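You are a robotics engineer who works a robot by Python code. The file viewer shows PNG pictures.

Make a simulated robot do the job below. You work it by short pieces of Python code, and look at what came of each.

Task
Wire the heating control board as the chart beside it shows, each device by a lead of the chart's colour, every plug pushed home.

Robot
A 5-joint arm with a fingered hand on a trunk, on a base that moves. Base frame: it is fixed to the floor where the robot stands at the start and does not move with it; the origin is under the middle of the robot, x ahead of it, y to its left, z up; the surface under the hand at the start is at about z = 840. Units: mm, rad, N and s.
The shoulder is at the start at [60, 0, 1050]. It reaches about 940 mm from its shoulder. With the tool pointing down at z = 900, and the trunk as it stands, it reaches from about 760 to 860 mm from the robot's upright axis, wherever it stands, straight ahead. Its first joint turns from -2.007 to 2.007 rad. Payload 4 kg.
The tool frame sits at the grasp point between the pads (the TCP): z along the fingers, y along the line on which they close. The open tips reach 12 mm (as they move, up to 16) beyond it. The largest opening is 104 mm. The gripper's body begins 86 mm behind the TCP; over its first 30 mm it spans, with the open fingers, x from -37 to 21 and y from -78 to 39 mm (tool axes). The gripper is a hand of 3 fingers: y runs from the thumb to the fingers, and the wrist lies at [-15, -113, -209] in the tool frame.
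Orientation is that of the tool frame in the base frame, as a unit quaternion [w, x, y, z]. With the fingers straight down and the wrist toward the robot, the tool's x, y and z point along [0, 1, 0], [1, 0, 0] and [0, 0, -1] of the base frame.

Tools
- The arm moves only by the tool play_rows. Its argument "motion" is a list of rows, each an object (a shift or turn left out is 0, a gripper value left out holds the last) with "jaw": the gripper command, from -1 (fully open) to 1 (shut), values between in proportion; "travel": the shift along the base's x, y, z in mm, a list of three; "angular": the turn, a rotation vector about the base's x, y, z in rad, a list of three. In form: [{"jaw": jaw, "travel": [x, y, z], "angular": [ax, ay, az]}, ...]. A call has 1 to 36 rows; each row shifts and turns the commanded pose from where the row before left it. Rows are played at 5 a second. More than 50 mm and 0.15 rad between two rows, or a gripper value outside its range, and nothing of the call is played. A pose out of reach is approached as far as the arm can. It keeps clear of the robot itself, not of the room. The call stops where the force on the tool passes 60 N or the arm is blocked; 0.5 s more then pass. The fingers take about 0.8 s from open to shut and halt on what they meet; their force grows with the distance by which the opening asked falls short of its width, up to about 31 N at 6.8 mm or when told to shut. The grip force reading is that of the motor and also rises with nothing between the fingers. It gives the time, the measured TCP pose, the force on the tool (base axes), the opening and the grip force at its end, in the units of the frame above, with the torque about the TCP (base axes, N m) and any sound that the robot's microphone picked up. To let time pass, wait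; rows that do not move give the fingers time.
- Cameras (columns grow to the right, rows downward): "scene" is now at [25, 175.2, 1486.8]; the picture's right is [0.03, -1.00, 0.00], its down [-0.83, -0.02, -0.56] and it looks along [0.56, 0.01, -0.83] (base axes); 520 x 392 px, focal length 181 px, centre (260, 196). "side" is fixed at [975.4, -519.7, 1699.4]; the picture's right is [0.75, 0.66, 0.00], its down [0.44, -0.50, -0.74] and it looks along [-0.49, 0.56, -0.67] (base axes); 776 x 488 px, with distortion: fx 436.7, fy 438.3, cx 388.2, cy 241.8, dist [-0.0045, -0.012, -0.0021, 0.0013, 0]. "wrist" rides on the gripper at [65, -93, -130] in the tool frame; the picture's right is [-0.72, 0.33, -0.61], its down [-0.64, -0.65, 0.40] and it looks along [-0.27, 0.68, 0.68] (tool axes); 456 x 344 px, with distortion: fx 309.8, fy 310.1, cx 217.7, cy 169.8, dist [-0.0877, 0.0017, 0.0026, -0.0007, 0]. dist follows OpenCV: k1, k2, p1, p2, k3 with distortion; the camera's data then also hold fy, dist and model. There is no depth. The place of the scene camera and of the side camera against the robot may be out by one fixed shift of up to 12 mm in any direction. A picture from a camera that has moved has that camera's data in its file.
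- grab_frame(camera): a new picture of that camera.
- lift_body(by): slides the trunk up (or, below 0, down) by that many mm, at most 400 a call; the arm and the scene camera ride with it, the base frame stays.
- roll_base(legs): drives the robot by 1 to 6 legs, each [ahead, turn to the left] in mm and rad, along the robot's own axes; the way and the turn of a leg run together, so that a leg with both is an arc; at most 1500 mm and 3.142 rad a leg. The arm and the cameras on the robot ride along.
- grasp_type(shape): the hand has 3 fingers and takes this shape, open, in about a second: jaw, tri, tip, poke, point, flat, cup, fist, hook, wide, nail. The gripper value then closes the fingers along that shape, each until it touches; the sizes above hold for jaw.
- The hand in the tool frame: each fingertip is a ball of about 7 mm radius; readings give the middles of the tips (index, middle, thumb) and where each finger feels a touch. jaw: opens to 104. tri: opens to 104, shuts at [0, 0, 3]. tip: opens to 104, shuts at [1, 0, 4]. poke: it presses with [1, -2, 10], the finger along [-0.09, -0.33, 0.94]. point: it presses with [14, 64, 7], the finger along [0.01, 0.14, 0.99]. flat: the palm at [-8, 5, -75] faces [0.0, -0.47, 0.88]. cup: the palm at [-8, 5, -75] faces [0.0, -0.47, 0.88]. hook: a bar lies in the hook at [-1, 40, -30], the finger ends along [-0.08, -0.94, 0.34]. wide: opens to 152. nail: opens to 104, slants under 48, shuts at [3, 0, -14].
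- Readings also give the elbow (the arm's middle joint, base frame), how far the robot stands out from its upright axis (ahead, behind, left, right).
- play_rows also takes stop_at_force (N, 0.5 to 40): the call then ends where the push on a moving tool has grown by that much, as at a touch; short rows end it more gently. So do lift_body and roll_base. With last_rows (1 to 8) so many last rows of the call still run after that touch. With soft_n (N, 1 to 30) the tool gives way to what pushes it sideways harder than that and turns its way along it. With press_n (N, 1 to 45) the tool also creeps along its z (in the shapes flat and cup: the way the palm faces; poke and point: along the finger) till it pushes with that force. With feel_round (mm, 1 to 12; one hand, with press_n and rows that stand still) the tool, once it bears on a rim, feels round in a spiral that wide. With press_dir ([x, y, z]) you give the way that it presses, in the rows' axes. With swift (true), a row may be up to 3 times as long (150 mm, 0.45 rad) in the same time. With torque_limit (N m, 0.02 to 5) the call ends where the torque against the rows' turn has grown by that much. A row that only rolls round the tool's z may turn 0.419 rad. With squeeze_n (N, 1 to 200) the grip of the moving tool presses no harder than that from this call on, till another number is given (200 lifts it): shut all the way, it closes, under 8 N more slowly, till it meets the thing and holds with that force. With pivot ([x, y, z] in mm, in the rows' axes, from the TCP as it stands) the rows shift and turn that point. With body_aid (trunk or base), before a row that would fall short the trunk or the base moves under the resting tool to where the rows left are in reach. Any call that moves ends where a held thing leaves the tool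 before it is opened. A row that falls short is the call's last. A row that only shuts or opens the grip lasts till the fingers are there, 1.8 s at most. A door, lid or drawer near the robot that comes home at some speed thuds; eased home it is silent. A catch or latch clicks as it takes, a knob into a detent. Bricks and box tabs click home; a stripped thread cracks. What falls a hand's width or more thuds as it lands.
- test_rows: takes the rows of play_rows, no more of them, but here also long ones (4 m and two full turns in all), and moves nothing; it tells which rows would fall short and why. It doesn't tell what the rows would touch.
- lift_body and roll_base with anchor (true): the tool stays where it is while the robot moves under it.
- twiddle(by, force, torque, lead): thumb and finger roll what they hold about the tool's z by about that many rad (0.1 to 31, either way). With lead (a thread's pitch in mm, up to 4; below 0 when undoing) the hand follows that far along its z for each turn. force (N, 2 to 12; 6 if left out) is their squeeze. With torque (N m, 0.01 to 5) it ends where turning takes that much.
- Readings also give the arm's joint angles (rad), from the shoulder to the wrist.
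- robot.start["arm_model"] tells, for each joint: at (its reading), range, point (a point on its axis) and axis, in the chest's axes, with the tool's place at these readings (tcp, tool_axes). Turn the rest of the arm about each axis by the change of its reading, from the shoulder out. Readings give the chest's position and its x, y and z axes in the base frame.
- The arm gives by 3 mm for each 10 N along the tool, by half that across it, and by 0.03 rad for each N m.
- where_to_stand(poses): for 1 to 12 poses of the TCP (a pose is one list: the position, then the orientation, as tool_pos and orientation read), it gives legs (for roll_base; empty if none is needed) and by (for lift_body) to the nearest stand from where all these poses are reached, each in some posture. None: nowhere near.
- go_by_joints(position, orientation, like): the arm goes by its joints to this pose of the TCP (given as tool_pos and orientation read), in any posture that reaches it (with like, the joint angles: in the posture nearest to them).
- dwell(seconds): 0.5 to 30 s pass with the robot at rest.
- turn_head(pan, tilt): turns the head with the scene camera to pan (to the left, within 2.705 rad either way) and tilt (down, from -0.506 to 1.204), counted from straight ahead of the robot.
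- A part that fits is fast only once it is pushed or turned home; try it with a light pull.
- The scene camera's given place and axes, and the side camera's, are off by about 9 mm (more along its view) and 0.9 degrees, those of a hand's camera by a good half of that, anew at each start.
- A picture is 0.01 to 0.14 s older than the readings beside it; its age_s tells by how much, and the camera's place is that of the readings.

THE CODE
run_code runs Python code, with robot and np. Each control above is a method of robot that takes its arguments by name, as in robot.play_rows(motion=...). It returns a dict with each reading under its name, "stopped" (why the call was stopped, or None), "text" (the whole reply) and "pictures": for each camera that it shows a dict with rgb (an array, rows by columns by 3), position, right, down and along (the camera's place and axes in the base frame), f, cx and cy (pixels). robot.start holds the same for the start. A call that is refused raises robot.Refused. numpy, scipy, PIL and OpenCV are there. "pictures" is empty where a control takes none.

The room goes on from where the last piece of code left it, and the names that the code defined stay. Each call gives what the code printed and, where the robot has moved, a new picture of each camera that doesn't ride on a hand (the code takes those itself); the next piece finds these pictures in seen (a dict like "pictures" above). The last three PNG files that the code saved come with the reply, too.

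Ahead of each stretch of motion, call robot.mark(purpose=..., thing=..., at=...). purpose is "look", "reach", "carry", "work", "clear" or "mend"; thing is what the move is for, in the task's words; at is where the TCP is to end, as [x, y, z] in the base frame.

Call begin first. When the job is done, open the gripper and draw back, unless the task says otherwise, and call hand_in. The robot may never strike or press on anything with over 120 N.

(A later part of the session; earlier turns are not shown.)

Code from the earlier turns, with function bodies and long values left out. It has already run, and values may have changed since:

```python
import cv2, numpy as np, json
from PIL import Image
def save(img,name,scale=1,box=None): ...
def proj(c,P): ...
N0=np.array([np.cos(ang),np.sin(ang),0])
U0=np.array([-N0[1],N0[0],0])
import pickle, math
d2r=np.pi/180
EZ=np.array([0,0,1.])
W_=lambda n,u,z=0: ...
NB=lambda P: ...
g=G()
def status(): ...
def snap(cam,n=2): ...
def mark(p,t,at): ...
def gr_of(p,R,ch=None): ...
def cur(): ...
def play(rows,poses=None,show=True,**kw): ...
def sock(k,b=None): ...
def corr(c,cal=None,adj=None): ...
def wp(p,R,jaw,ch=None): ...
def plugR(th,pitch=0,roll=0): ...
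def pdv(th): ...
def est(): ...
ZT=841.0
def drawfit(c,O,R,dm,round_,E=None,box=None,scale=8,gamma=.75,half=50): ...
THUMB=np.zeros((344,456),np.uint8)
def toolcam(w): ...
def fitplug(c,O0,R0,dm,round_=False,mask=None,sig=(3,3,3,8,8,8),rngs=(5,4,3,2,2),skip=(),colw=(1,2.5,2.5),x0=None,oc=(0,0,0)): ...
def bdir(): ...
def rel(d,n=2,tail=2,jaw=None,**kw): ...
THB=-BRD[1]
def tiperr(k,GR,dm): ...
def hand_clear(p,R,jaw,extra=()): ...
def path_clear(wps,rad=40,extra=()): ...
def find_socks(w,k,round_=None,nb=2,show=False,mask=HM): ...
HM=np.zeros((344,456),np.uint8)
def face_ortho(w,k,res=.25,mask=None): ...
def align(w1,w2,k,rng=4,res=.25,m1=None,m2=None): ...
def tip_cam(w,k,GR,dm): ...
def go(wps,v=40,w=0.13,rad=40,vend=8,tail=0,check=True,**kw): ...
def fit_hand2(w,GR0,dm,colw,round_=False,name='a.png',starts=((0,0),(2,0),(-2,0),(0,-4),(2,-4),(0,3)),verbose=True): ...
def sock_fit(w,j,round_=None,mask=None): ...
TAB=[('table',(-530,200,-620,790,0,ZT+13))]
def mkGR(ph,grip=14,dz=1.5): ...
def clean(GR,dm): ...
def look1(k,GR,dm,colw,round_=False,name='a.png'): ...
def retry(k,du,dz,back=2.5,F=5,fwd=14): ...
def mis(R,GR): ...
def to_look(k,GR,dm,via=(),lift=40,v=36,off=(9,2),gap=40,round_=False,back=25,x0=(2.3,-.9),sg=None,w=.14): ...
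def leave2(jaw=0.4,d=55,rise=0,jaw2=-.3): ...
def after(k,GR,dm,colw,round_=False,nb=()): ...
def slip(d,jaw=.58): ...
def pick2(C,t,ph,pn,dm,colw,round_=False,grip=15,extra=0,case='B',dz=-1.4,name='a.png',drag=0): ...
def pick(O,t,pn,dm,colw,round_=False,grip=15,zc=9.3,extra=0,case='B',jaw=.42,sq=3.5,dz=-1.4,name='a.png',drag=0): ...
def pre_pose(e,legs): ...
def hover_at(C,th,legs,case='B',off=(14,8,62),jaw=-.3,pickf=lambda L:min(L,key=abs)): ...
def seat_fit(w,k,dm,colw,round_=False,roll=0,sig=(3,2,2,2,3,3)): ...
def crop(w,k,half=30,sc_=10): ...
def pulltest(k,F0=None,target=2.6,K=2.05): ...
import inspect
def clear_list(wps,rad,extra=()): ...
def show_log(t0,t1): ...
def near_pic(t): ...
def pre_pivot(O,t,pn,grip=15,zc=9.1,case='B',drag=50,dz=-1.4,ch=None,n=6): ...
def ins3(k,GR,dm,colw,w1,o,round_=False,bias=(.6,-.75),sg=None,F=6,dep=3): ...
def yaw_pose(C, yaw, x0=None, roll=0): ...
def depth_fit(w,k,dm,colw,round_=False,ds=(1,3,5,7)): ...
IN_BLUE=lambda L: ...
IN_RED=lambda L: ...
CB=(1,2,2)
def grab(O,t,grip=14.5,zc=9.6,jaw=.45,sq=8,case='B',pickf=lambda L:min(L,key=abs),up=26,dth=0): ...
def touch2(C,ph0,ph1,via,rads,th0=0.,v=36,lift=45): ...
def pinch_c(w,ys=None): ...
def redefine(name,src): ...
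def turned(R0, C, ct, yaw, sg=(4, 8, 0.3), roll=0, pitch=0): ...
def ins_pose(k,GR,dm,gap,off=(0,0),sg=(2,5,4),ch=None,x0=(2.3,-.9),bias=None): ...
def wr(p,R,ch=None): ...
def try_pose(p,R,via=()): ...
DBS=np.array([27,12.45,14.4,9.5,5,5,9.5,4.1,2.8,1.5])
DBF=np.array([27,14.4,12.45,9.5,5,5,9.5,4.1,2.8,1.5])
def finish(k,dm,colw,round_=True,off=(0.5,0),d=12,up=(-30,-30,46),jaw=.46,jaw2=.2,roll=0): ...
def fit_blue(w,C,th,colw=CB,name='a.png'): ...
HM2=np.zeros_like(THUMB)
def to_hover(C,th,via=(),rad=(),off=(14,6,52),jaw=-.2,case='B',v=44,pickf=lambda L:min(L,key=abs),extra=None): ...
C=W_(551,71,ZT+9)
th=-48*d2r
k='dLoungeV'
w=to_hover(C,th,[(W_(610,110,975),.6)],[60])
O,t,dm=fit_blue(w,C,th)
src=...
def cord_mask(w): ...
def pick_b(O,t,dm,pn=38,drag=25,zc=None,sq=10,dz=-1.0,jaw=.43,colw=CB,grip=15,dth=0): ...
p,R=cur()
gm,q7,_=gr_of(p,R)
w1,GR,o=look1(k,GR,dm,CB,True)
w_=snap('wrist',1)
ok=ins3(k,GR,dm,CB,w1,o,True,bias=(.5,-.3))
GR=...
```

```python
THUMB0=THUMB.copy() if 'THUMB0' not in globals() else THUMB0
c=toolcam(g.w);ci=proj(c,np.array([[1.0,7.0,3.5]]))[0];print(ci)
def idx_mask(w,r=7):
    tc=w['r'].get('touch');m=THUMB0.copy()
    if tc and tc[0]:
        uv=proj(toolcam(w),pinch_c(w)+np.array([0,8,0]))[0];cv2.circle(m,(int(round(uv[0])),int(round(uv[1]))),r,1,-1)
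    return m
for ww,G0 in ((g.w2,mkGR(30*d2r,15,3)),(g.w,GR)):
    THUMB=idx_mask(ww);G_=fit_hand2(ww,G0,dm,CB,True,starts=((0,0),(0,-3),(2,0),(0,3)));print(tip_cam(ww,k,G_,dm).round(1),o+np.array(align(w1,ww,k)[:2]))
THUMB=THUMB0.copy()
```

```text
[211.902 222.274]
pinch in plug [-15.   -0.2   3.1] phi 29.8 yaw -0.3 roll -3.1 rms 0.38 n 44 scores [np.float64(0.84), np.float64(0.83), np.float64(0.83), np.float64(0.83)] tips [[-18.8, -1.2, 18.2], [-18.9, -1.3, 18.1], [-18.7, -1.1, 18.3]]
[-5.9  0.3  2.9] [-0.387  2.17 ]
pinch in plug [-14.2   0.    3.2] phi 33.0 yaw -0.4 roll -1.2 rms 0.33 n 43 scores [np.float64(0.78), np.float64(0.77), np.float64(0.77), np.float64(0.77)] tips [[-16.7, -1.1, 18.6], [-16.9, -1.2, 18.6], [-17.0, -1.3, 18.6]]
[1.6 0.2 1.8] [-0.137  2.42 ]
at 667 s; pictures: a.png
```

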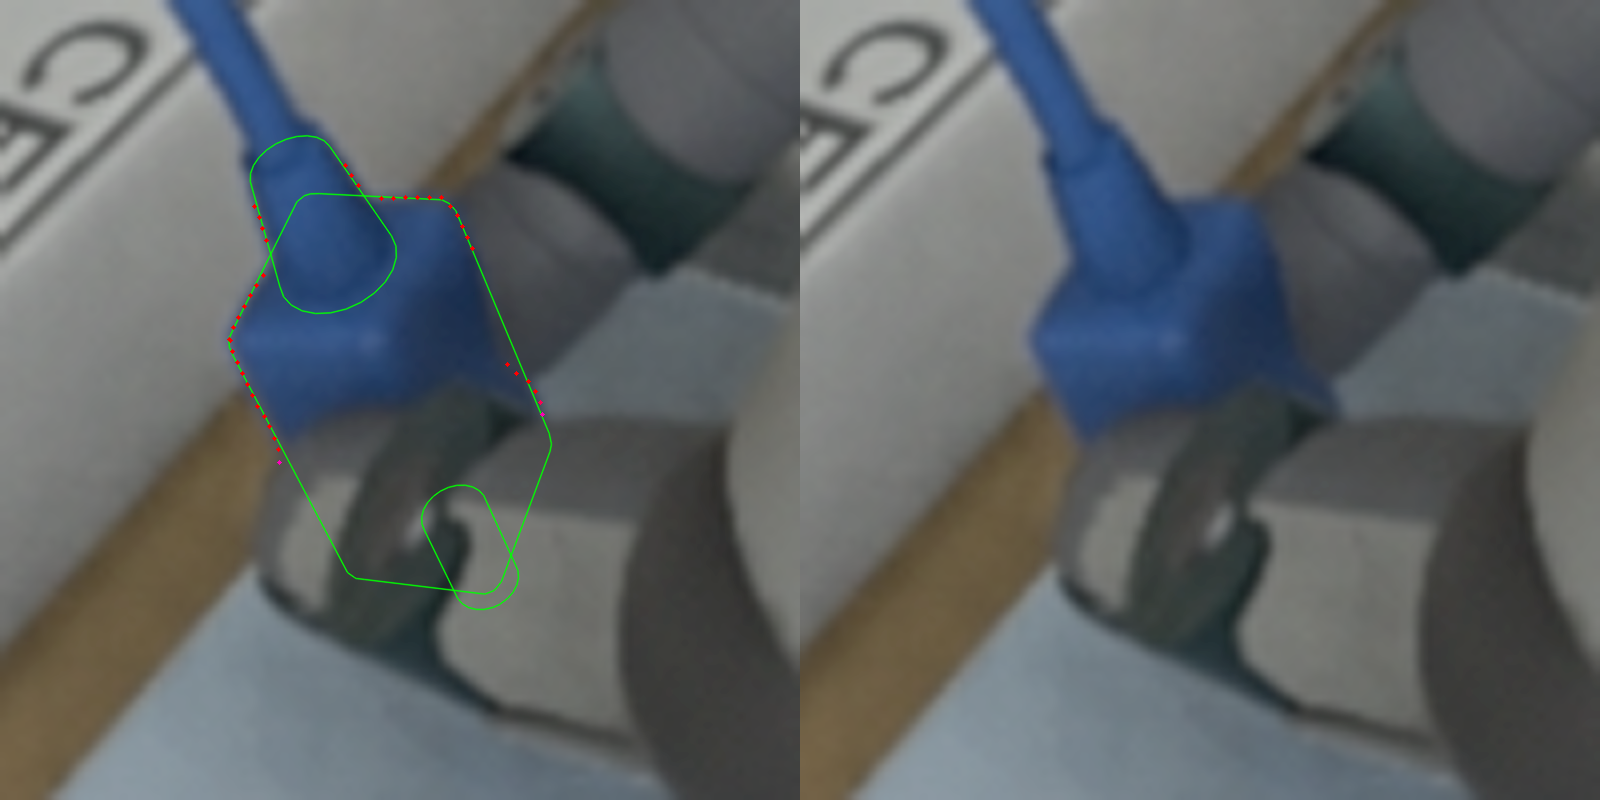

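```python
for kk,t1,ts,d_,G0 in (('hOutA',613.5,(614.7,616.4),DBS,None),('hOutB',635.7,(640.5,642.2,643.6),DBF,mkGR(43*d2r,9.3,1.4)),('dLoungeV',660.1,(665.1,666.9),DBF,mkGR(31*d2r,14.7,3.1))):
    wa_=near_pic(t1);oo=np.array(sock_fit(wa_,kk,mask=THUMB)[:2]);print(kk,oo.round(2),find_socks(wa_,kk,nb=0,mask=None))
    if G0 is None: G0=mkGR(46*d2r,14.5,1.8);G0=(G0[0]+[4,0,-.5],G0[1])
    for t_ in ts:
        ww=near_pic(t_);G_=fit_hand2(ww,G0,d_,CB,True,starts=((0,0),(0,-3),(2,0),(0,3)),name=None,verbose=False);al=align(wa_,ww,kk);tp=tip_cam(ww,kk,G_,d_)
        v=sock(kk)-corr(ww)['position'];v=NB(v)/NB(v)[0]
        print('  ',t_,'tip',tp.round(1),'sock',(oo+al[:2]).round(1),'q %.2f'%al[2],'tip-sock',(tp[1:]-oo-al[:2]).round(1),'ray',v.round(2))
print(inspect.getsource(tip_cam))
```

```text
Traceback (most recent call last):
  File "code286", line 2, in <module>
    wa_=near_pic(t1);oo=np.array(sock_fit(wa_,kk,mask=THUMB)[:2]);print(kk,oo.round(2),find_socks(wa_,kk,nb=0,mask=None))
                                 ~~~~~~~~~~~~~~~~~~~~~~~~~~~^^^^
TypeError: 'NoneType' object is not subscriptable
at 667 s; pictures: none, as the robot has not moved
```

```python
for kk,t1,ts,d_,G0 in (('hOutA',613.5,(614.7,616.4),DBS,None),('hOutB',635.7,(640.5,642.2,643.6),DBF,mkGR(43*d2r,9.3,1.4)),('dLoungeV',660.1,(665.1,666.9),DBF,mkGR(31*d2r,14.7,3.1))):
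    wa_=near_pic(t1);oo=np.array(find_socks(wa_,kk,nb=0,mask=None)[kk]);print(kk,oo.round(2),sock_fit(wa_,kk))
    if G0 is None: G0=mkGR(46*d2r,14.5,1.8);G0=(G0[0]+[4,0,-.5],G0[1])
    for t_ in ts:
        ww=near_pic(t_);G_=fit_hand2(ww,G0,d_,CB,True,starts=((0,0),(0,-3),(2,0),(0,3)),name=None,verbose=False);al=align(wa_,ww,kk);tp=tip_cam(ww,kk,G_,d_)
        v=sock(kk)-corr(ww)['position'];v=NB(v)/NB(v)[0]
        print('  ',t_,'tip',tp.round(1),'sock',(oo+al[:2]).round(1),'q %.2f'%al[2],'tip-sock',(tp[1:]-oo-al[:2]).round(1),'ray',v.round(2))
```

```text
hOutA [-0.73  2.4 ] (np.float64(-0.7206157276881241), np.float64(2.4322368618088945), 0.030848960612684318, 1.0)
   614.7 tip [-5.   0.   2.2] sock [-0.2  1.4] q 0.85 tip-sock [0.2 0.8] ray [ 1.    0.56 -0.23]
   616.4 tip [ 6.7 -1.1  1.1] sock [3.3 6.4] q 0.09 tip-sock [-4.3 -5.3] ray [ 1.    0.59 -0.24]
hOutB [-1.3   1.12] (np.float64(-1.2855099405570463), np.float64(1.1903916382785824), 0.241297732503001, 1.0)
   640.5 tip [-5.4 -1.4  2.6] sock [-1.3  2.9] q 0.91 tip-sock [-0.1 -0.3] ray [ 1.    0.57 -0.42]
   642.2 tip [4.8 0.6 1. ] sock [-0.8  1.6] q 0.84 tip-sock [ 1.4 -0.7] ray [ 1.    0.59 -0.42]
   643.6 tip [4.  0.4 2.8] sock [-0.3  2.9] q 0.83 tip-sock [ 0.7 -0. ] ray [ 1.    0.59 -0.43]
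dLoungeV [-1.64  2.67] (np.float64(-1.6704589939079781), np.float64(2.6441718674880743), 0.019944052247583582, 1.0)
   665.1 tip [-5.8  0.2  2.8] sock [-0.4  2.2] q 0.94 tip-sock [0.6 0.7] ray [ 1.    0.48 -0.71]
   666.9 tip [ 1.8 -0.   1.4] sock [-0.1  2.4] q 0.91 tip-sock [ 0.1 -1. ] ray [ 1.    0.5  -0.75]
at 667 s; pictures: none, as the robot has not moved
```

```python
mark('work',g.thing,cur()[0]+bdir()*9)
retry(k,1.2,0.5)
def rel_sock(w,k,GR,dm,w1,o):
    al=align(w1,w,k);t=tip_cam(w,k,GR,dm);print('  depth %.1f tip-sock'%t[0],(t[1:]-o-np.array(al[:2])).round(1),'q %.2f'%al[2])
GR=after(k,GR,dm,CB,True);g.GR=GR;rel_sock(g.w,k,GR,dm,w1,o)
```

```text
after shift [-0.1  0.3 -0.1]
t 669.3 stop: stopped in row 4: the force on the tool changed by as much as was asked; the commanded pose now lies on the row's line, as far along as the tool got | tcp nuz [ 713.4  256.8 1053.4] F nuz [-2.7 -0.2 -0.7] w 7.5 gf 16.7 | base [ 159.3 -194.5 1292.9] -31.4 q [-1.346  0.925  1.36   0.241 -1.061]
   >> touch: [[1.0, 6.8, 3.6], -, [1.8, -7.5, 2.1]] | joints allow a turn about the tool's z of: [0.0, 0.0] | stopped in row 4: the force on the tool changed by as much as was asked; the commanded pose now lies on the row's line, as far along as the tool got
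   err nuz [-13.9   0.4   0.3] rot [0.   0.   0.54]
pinch in plug [-14.1  -0.1   3.1] phi 35.1 yaw -2.0 roll -2.1 rms 0.40 n 51 scores [np.float64(0.72), np.float64(0.71), np.float64(0.7), np.float64(0.7)] tips [[-16.2, -1.8, 19.2], [-15.9, -1.5, 19.3], [-16.2, -1.7, 19.3]]
tip-socket [-0.8 -1.3  1.9] mis [-17.8  -2.9   0.2] cam [ 0.5 -1.1  2.7] align [  0.75  -0.25   0.92 482.81] []
  depth 0.5 tip-sock [-0.2  0.3] q 0.92
at 669 s; pictures: scene, side, b.png
```

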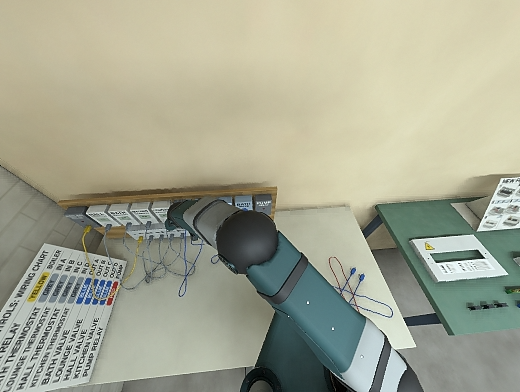

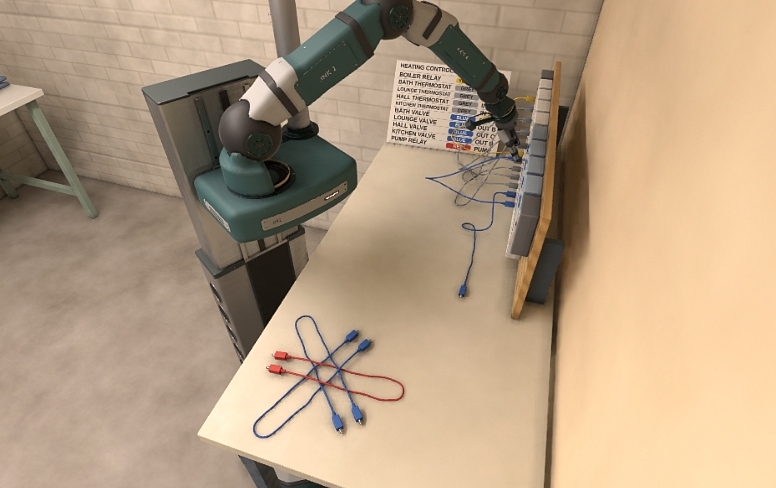

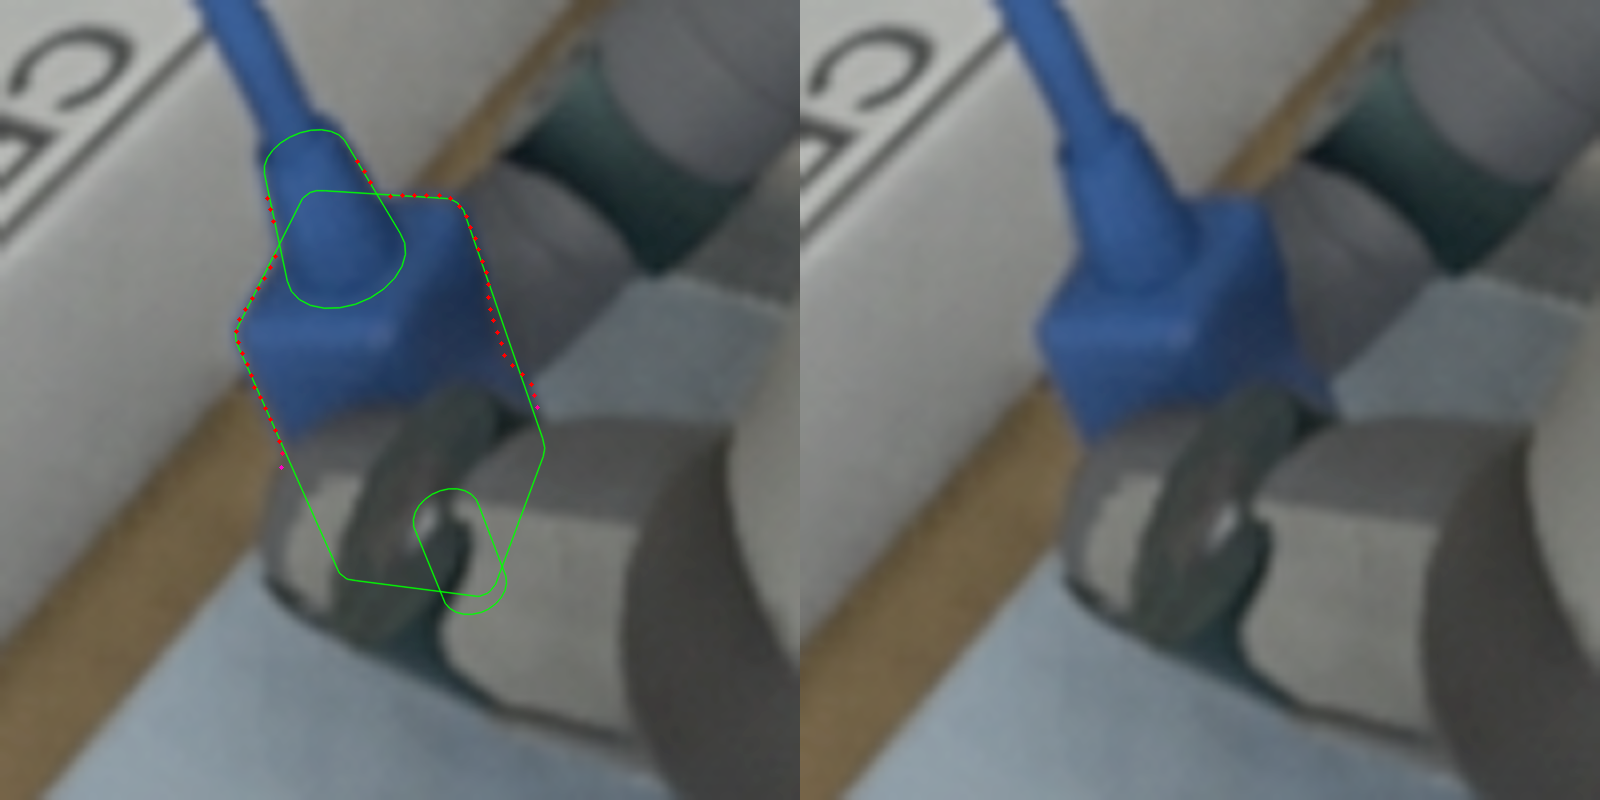

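```python
rel(-bdir()*6.5+U0*0.6,2,1)
w_=snap('wrist',2);THUMB=idx_mask(w_);GR=fit_hand2(w_,GR,dm,CB,True,starts=((0,0),(0,-3),(2,0),(0,3)));THUMB=THUMB0.copy();rel_sock(w_,k,GR,dm,w1,o);print(mis(cur()[1],GR).round(1))
```

```text
t 670.4 stop: None | tcp nuz [ 709.4  257.1 1051.7] F nuz [-0.2 -1.  -0.6] w 7.4 gf 16.3 | base [ 160.  -194.5 1292.9] -31.4 q [-1.351  0.916  1.381  0.23  -1.058]
   >> touch: [[2.2, 6.9, 4.5], -, [-2.3, -8.1, 2.2]] | joints allow a turn about the tool's z of: [0.0, 0.0]
pinch in plug [-15.3  -0.2   3.1] phi 25.5 yaw 7.1 roll -11.3 rms 0.29 n 38 scores [np.float64(0.77), np.float64(0.75), np.float64(0.42), np.float64(0.4)] tips [[-21.3, 1.7, 16.7], [-21.3, 2.0, 17.1], [-18.9, -0.1, 21.6]]
  depth -1.2 tip-sock [4.6 3. ] q 0.94
[-26.6   6.2  10.1]
at 671 s; pictures: scene, side, a.png
```

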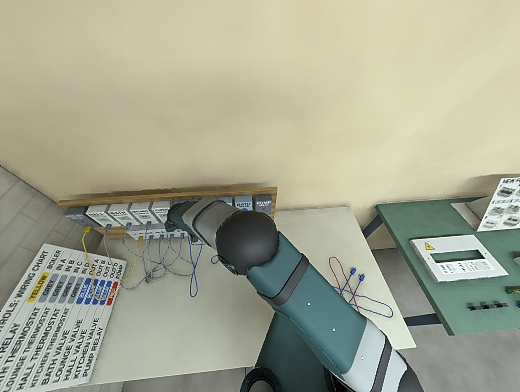

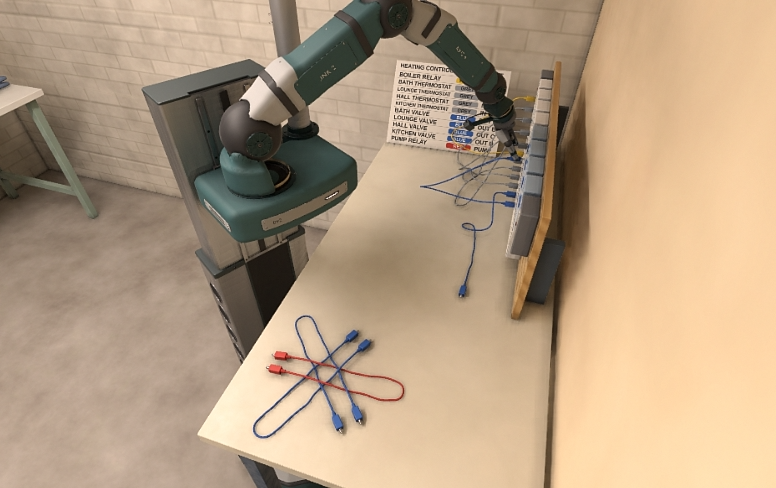

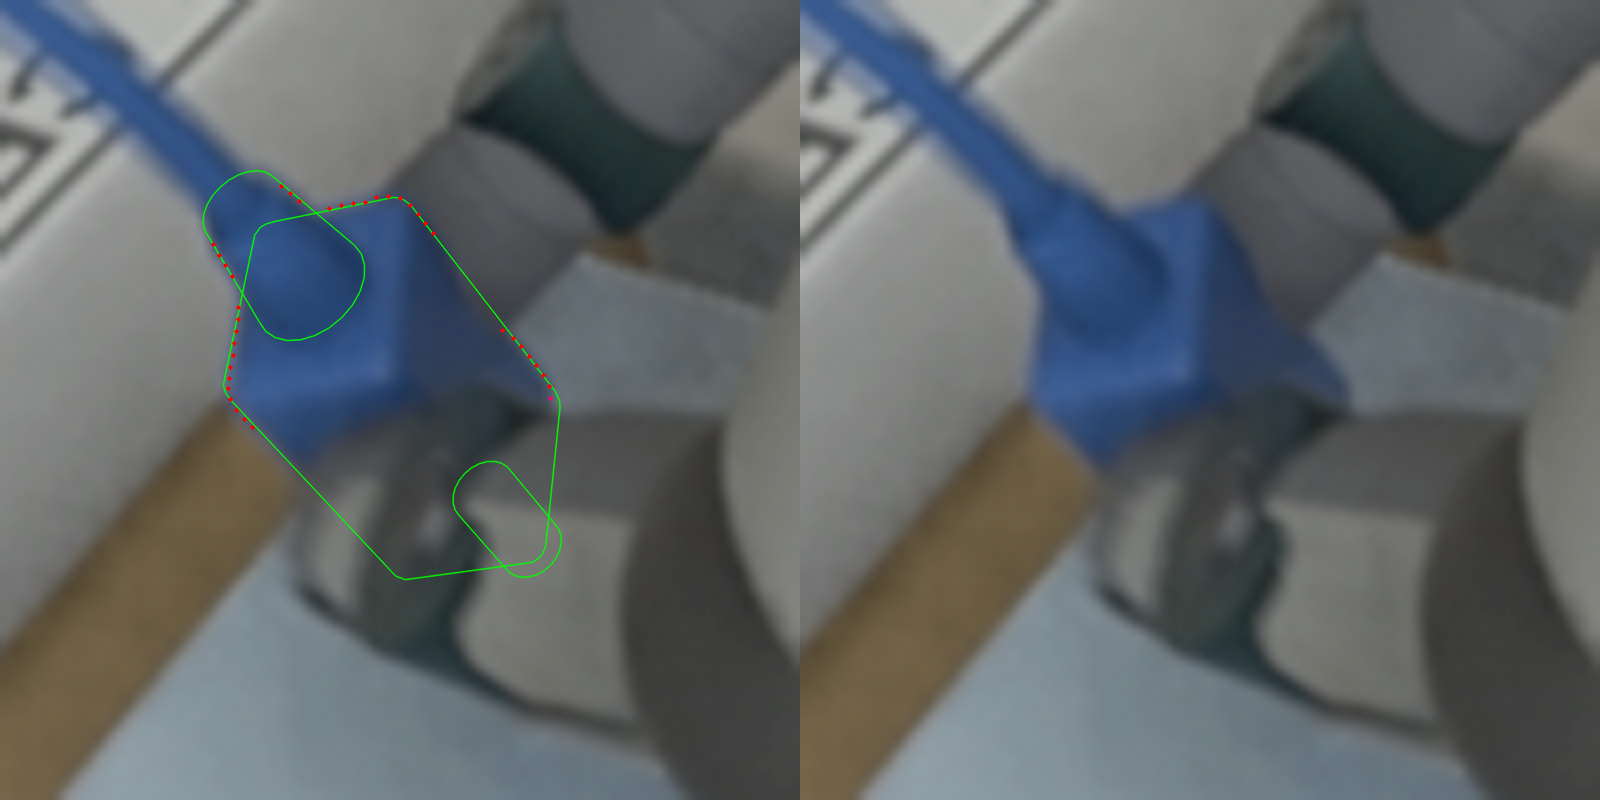

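```python
w_=snap('wrist',1); r=w_['r']; THUMB=idx_mask(w_); GR=fit_hand2(w_,GR,dm,CB,True,starts=((0,0),(0,-3),(2,0),(0,3),(0,-8))); THUMB=THUMB0.copy(); rel_sock(w_,k,GR,dm,w1,o); print(mis(cur()[1],GR).round(1)); save(w_['rgb'],'b.png',2); status()
```

```text
pinch in plug [-13.5  -0.1   4.6] phi 29.9 yaw -0.4 roll -2.3 rms 0.16 n 40 scores [np.float64(0.85), np.float64(0.85), np.float64(0.85), np.float64(0.84), np.float64(0.82)] tips [[-17.9, -1.2, 18.6], [-18.1, -1.4, 18.5], [-18.2, -1.5, 18.4]]
  depth -2.9 tip-sock [0.9 0.4] q 0.94
[-17.7   1.9   2.5]
t 670.4 stop: None | tcp nuz [ 709.4  257.1 1051.7] F nuz [-0.2 -1.  -0.6] w 7.4 gf 16.3 | base [ 160.  -194.5 1292.9] -31.4 q [-1.351  0.916  1.381  0.23  -1.058]
   >> touch: [[2.2, 6.9, 4.5], -, [-2.3, -8.1, 2.2]] | joints allow a turn about the tool's z of: [0.0, 0.0]
at 674 s; pictures: a.png, b.png
```

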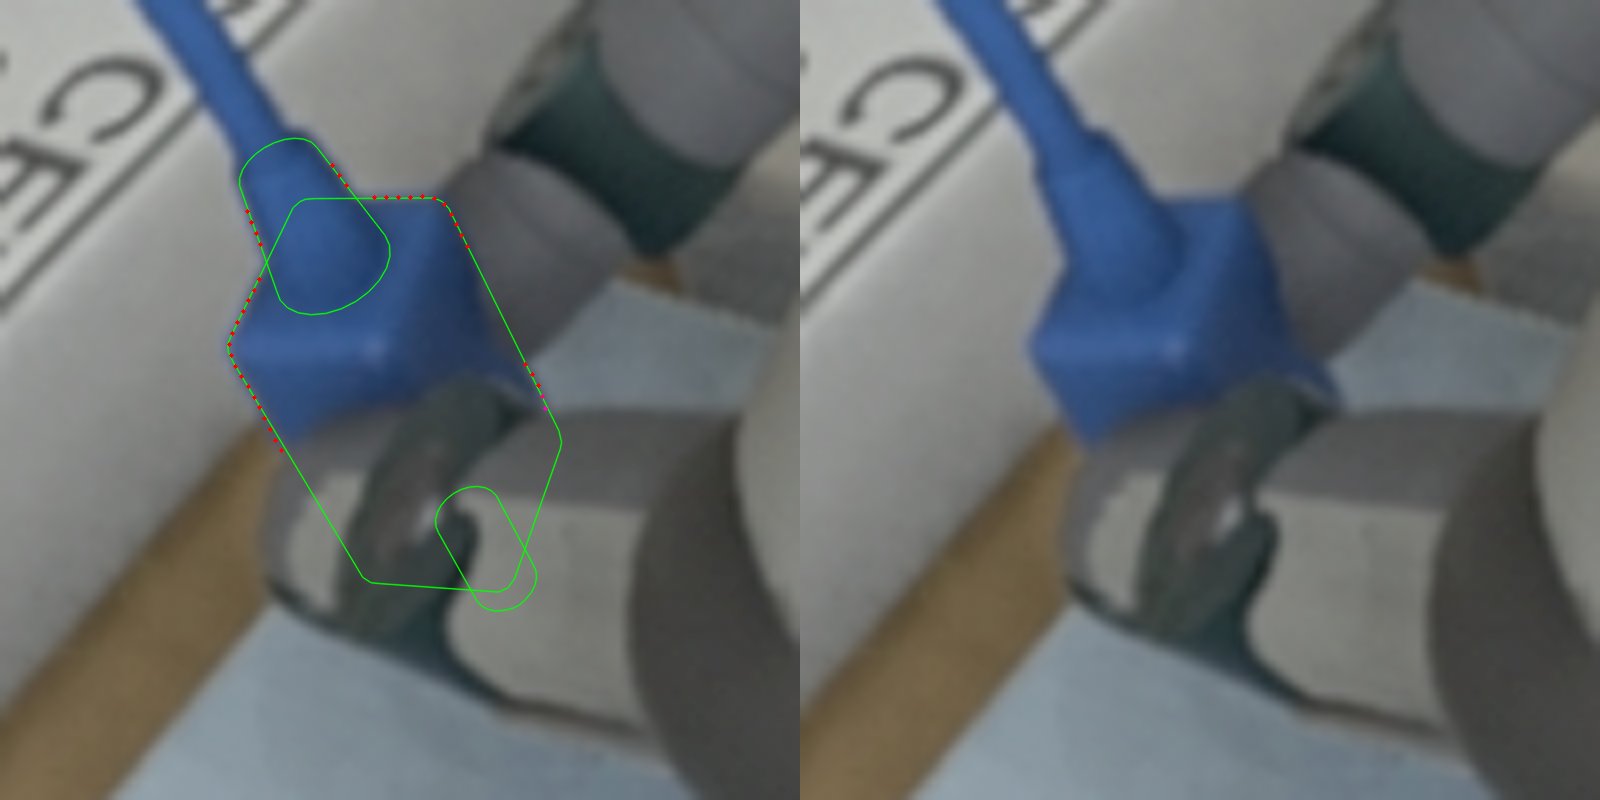

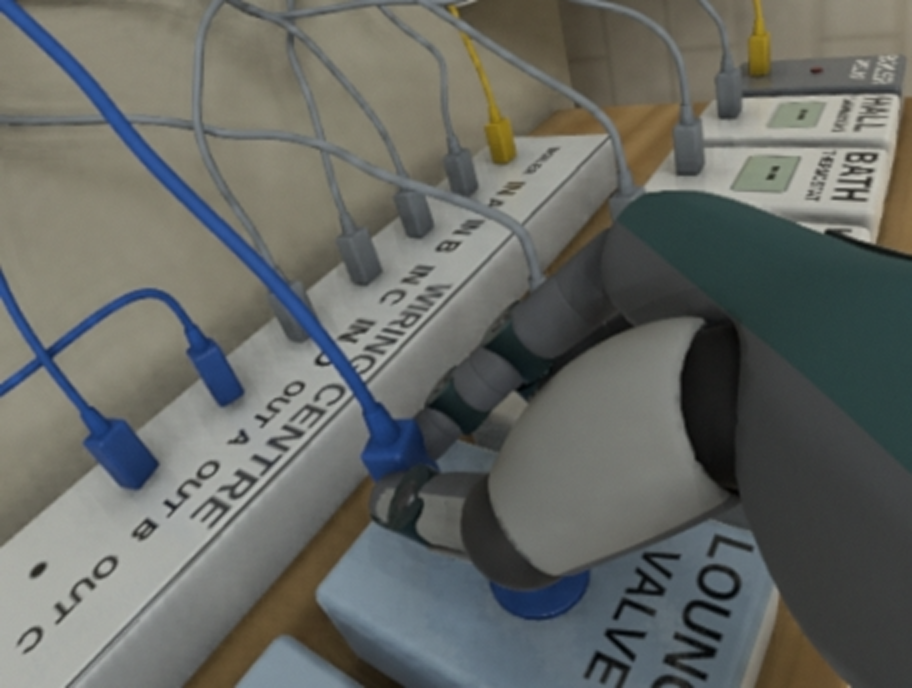

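```python
g.cmd=None;mark('work',g.thing,cur()[0]+bdir()*12)
p,R=cur();gm,q7,_=gr_of(p,R);o_=U0*.4+EZ*-.7
go([(p+o_+bdir()*1,gm,q7,1),(p+o_+bdir()*17,gm,q7,1)],v=3,vend=3,rad=.5,stop_at_force=5)
w_=snap('wrist',1);THUMB=idx_mask(w_);GR=fit_hand2(w_,GR,dm,CB,True,starts=((0,0),(0,-3),(2,0),(0,3)));THUMB=THUMB0.copy();rel_sock(w_,k,GR,dm,w1,o);print(mis(cur()[1],GR).round(1),tiperr(k,GR,dm).round(1));g.GR=GR
```

```text
t 675.3 stop: stopped in row 6: the force on the tool changed by as much as was asked; the commanded pose now lies on the row's line, as far along as the tool got | tcp nuz [ 717.9  258.5 1051.5] F nuz [-0.1  1.5 -0.3] w 6.6 gf 17.1 | base [ 159.7 -194.3 1292.9] -31.4 q [-1.342  0.939  1.342  0.246 -1.058]
   >> touch: [[2.0, 6.1, 3.7], -, [2.1, -8.2, 2.9]] | joints allow a turn about the tool's z of: [0.0, 0.0] | stopped in row 6: the force on the tool changed by as much as was asked; the commanded pose now lies on the row's line, as far along as the tool got
   err nuz [-8.5  1.1  0.5] rot [ 0.03 -0.08  0.38]
pinch in plug [-14.4  -0.1   3.3] phi 32.6 yaw -0.0 roll -2.5 rms 0.32 n 44 scores [np.float64(0.77), np.float64(0.76), np.float64(0.76), np.float64(0.76)] tips [[-16.3, -1.3, 19.0], [-16.4, -1.4, 18.9], [-16.6, -1.6, 18.7]]
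  depth 5.0 tip-sock [ 1.4 -2.6] q 0.87
[-17.9  -0.9   2. ] [ 3.5  0.7 -0. ]
at 676 s; pictures: scene, side, a.png
```

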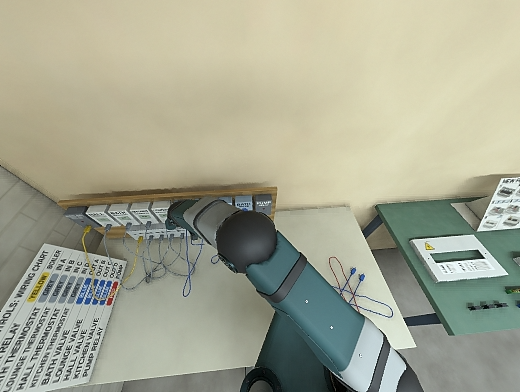

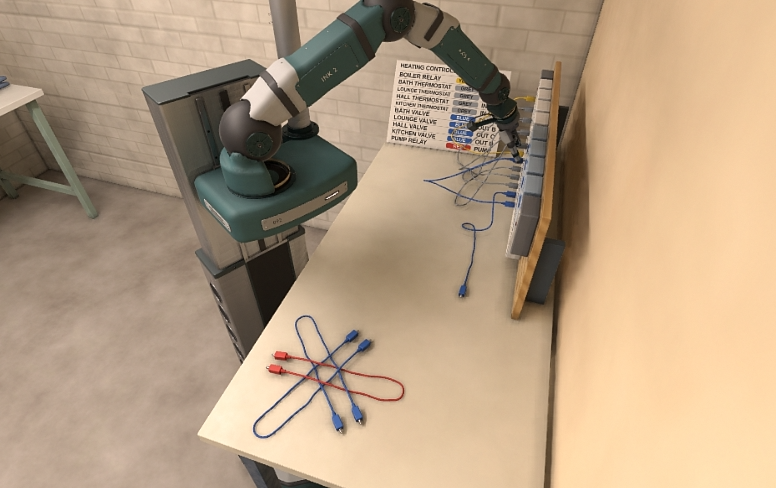

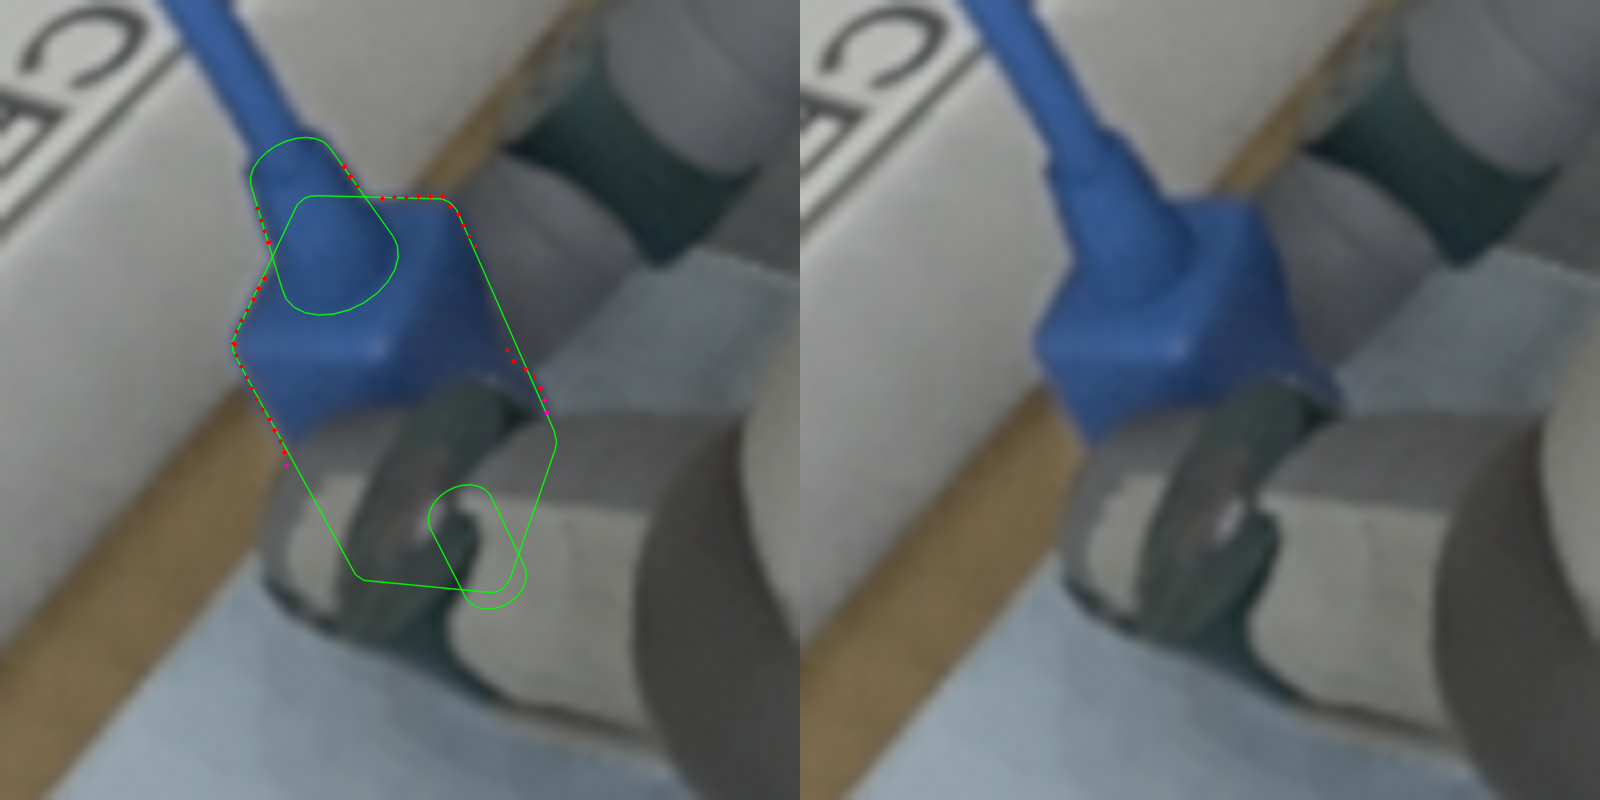

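```python
s=finish(k,dm,CB,off=(0.3,-1.8),roll=-16,up=(-40,-30,46))
```

```text
t 678.0 stop: None | tcp nuz [ 721.9  260.4 1051.2] F nuz [-18.1   3.9  -0.4] w 4.5 gf 31.4 | base [ 155.9 -192.7 1293.2] -31.4 q [-1.335  0.956  1.304  0.272 -1.051]
   >> touch: [[1.6, 7.3, 4.3], -, [5.3, -6.9, 2.5]] | joints allow a turn about the tool's z of: [0.0, 0.0]
   err nuz [-7.8  1.4  1.4] rot [-0.1   0.41 -0.08]
snap False [[1.5, 9.5, 3.8], [-8.5, -1.8, -59.3], [5.3, -9.8, 1.1]] [-0.023  0.12   0.05 ]
pinch in plug [-12.3  -0.    2.9] phi 37.9 yaw -3.5 roll 1.0 rms 0.32 n 56 scores [np.float64(0.67), np.float64(0.66), np.float64(0.66), np.float64(0.33)] tips [[-12.0, -1.6, 18.6], [-12.0, -1.7, 18.6], [-12.1, -1.9, 18.5]]
tip-socket [ 3.5  1.4 -2.2] mis [-14.6  -6.1  -2.8] cam [ 5.8  1.6 -1.2] align [  1.25   0.5    0.9  480.44] []
at 678 s; pictures: scene, side, b.png
```

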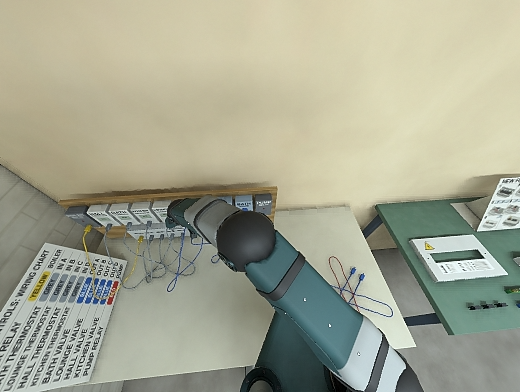

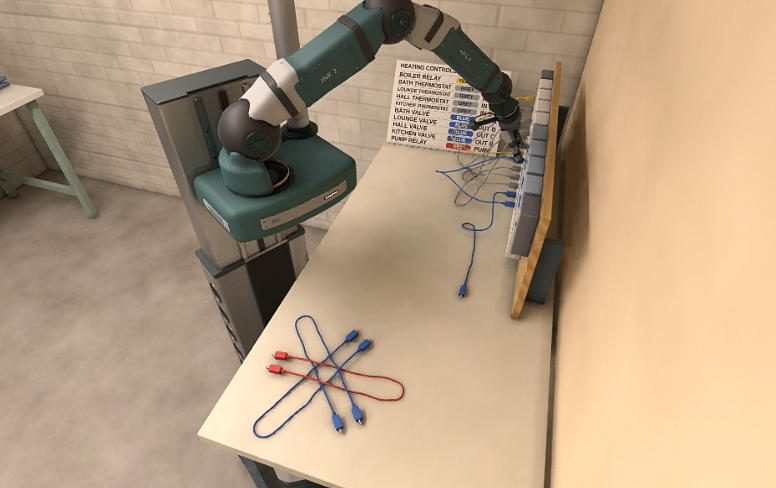

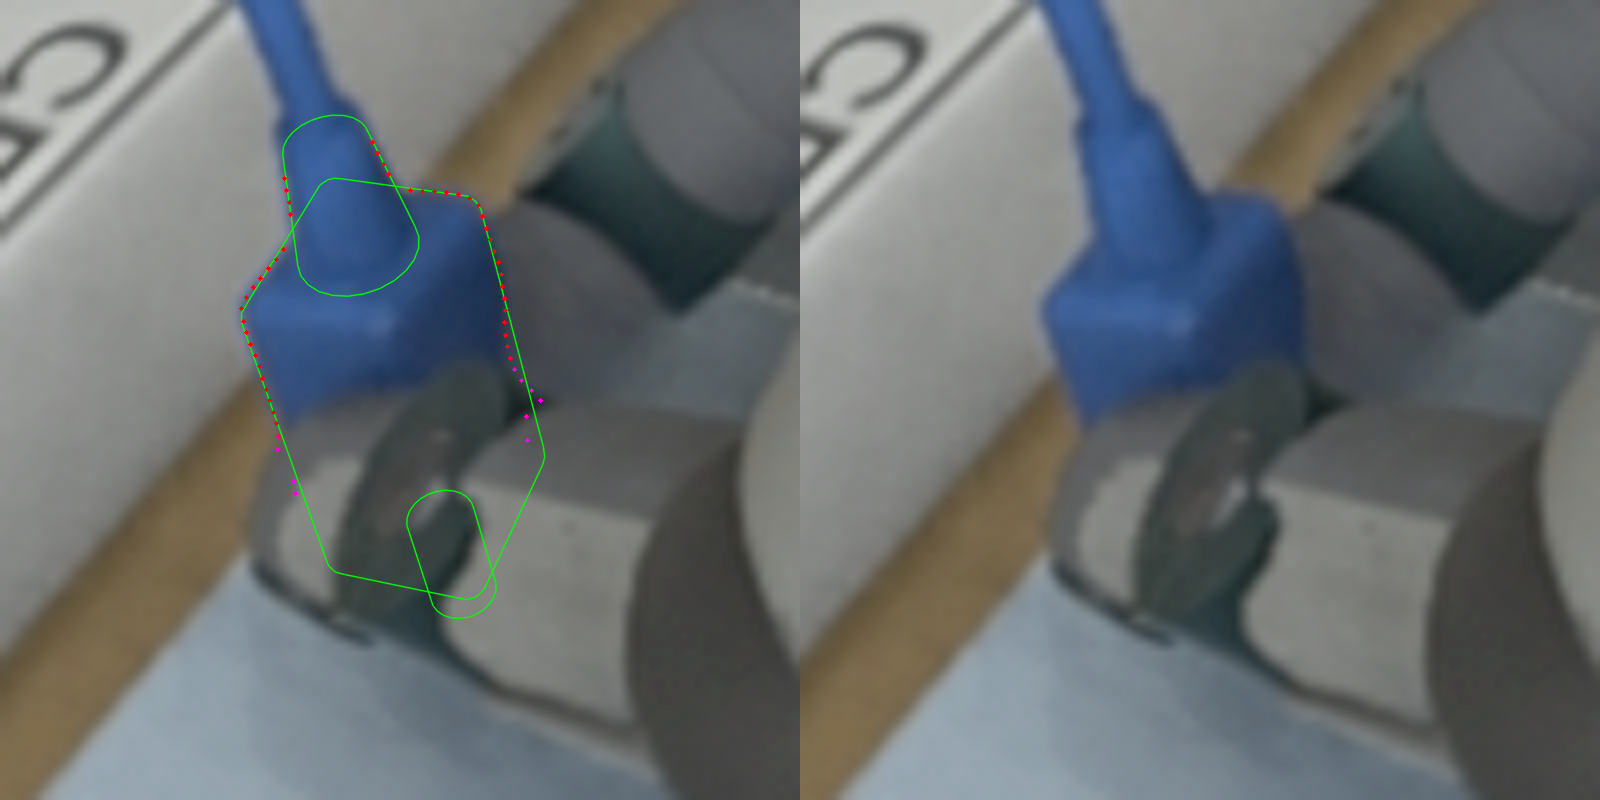

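```python
def unwedge(dn=-3,du=-1.2,dz=-3,yaw=5):
    pe,Re=est();ct=np.array([2.5,-.8,2.8]);p2,R2=turned(Re,pe+Re@ct+bdir()*dn+U0*du+EZ*dz,ct,yaw)
    print('clear',hand_clear(p2,R2,1));mark('work',g.thing,p2)
    r=go([wp(p2,R2,1)],v=4,w=.035,vend=3,tail=1);print(NB(np.array(g.r['torque'])),g.r['fingertips']);return 'snap' in r['text']
s=unwedge()
GR=after(k,g.GR,dm,CB,True);g.GR=GR
```

```text
turn roll,pitch,yaw [-1.   3.7  5. ]
clear (4.9, 'dev', array([  0., -14.,   3.]))
t 679.6 stop: None | tcp nuz [ 721.5  259.5 1050.7] F nuz [-12.4   3.4   3.7] w 4.4 gf 31.2 | base [ 155.8 -193.8 1293.9] -31.4 q [-1.34   0.939  1.365  0.188 -1.15 ]
   >> touch: [[1.0, 7.5, 3.6], -, [4.9, -5.3, 1.9]] | joints allow a turn about the tool's z of: [0.0, 0.0]
   err nuz [-0.8  0.8  3.2] rot [ 0.39 -0.2  -0.09]
[0.041 0.091 0.03 ] [[0.8, 10.3, 3.7], [-8.5, -1.8, -59.3], [5.9, -9.3, 2.4]]
pinch in plug [-11.7   0.1   2.8] phi 41.5 yaw -4.2 roll 3.4 rms 0.27 n 56 scores [np.float64(0.63), np.float64(0.62), np.float64(0.62), np.float64(0.62)] tips [[-10.9, -1.3, 19.0], [-10.8, -1.4, 19.0], [-10.8, -1.2, 19.1]]
tip-socket [ 3.3  2.1 -2.2] mis [-13.2  -4.8   0.1] cam [ 4.8  3.4 -1.2] align [  2.25   0.25   0.93 616.12] []
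at 680 s; pictures: scene, side, b.png
```

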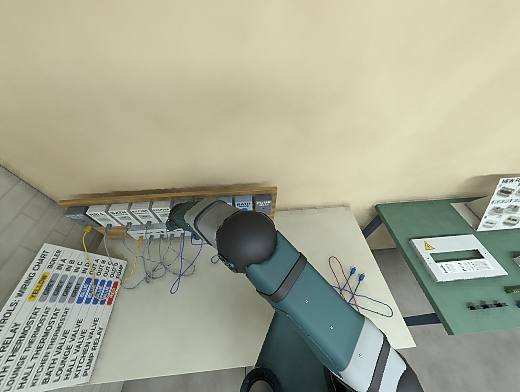

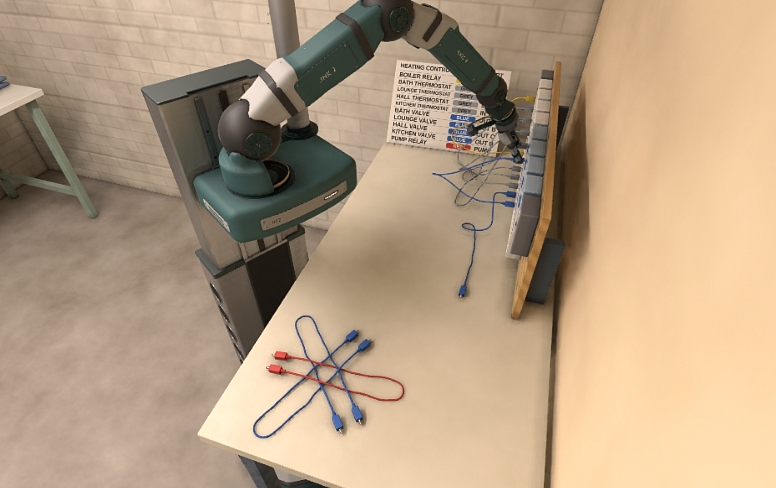

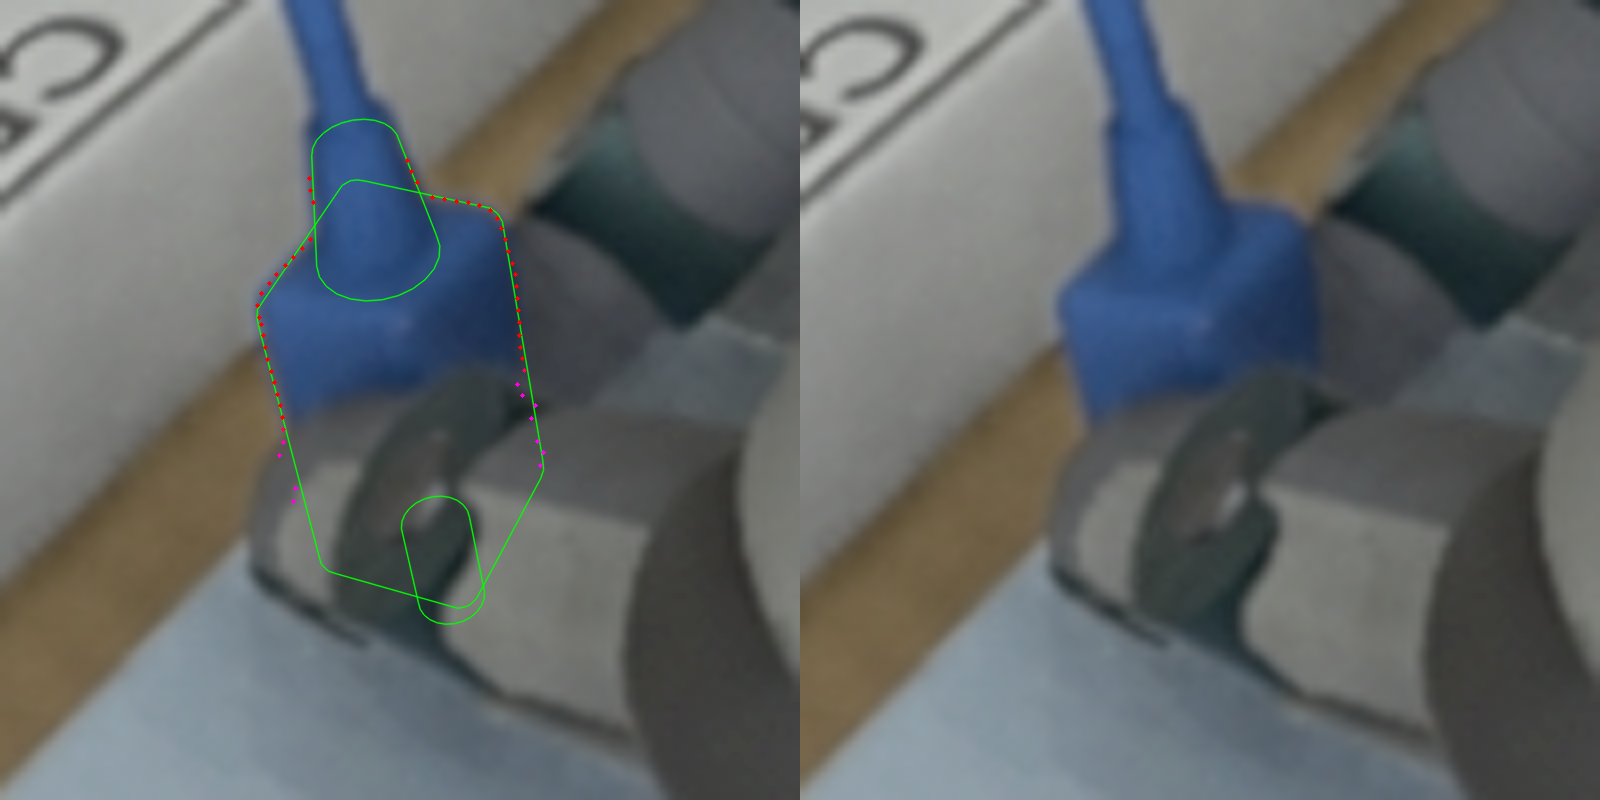

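```python
def sock_pose(w,k,dm,w1,o,lat=(1.2,-1.8),dep=5,colw=CB,roll=-16,name=None,sl=.3):
    al=align(w1,w,k);c=corr(w);T=sock(k)+bdir()*dep+U0*(o[0]+al[0]+lat[0])+EZ*(o[1]+al[1]+lat[1]);best=None
    for pt,yw in ((0,0),(-5,0),(0,-4),(4,3)):
        R0=plugR(THB+yw*d2r,pt*d2r,roll*d2r);O0=T-R0[:,0]*dm[3]
        O_,R_,inf=fitplug(c,O0,R0,dm,True,idx_mask(w),sig=(2,sl,sl,10,8,8),skip=(2,),colw=colw,rngs=(5,4,3,2,2),oc=(dm[3],0,0))
        d=NB(O_+R_[:,0]*dm[3]-T);print('   depth %.1f lat'%(dep+d[0]),d[1:].round(1),'pitch %.1f yaw %.1f'%(math.asin(R_[2,0])/d2r,math.atan2(R_[:,0]@U0,R_[:,0]@N0)/d2r-THB/d2r),'rms %.2f n %d'%(inf['rms'],inf['n']))
for t_ in (675.3,678.0,679.6): print(t_);sock_pose(near_pic(t_),k,dm,w1,o)
```

```text
675.3
   depth 4.7 lat [-0.1 -0. ] pitch -0.5 yaw 1.7 rms 0.34 n 44
   depth 4.6 lat [-0.1 -0. ] pitch -0.7 yaw 1.9 rms 0.35 n 44
   depth 4.9 lat [-0.1 -0. ] pitch -0.2 yaw 1.5 rms 0.34 n 44
   depth 4.7 lat [-0.1 -0. ] pitch -0.5 yaw 1.7 rms 0.34 n 44
678.0
   depth 5.7 lat [-0.1 -0.1] pitch -1.6 yaw -5.0 rms 0.18 n 50
   depth 5.6 lat [-0.1 -0.1] pitch -1.9 yaw -4.8 rms 0.18 n 51
   depth 5.9 lat [-0.2 -0.1] pitch -1.1 yaw -5.4 rms 0.19 n 53
   depth 5.4 lat [0. 0.] pitch 1.0 yaw 4.1 rms 0.16 n 42
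679.6
   depth 5.2 lat [-0. -0.] pitch -0.0 yaw -3.9 rms 0.16 n 53
   depth 5.1 lat [-0. -0.] pitch -0.3 yaw -3.7 rms 0.16 n 53
   depth 5.3 lat [-0.1 -0. ] pitch 0.2 yaw -4.1 rms 0.15 n 52
   depth 3.9 lat [-0.  -0.1] pitch 6.4 yaw -0.0 rms 0.38 n 55
at 680 s; pictures: none, as the robot has not moved
```

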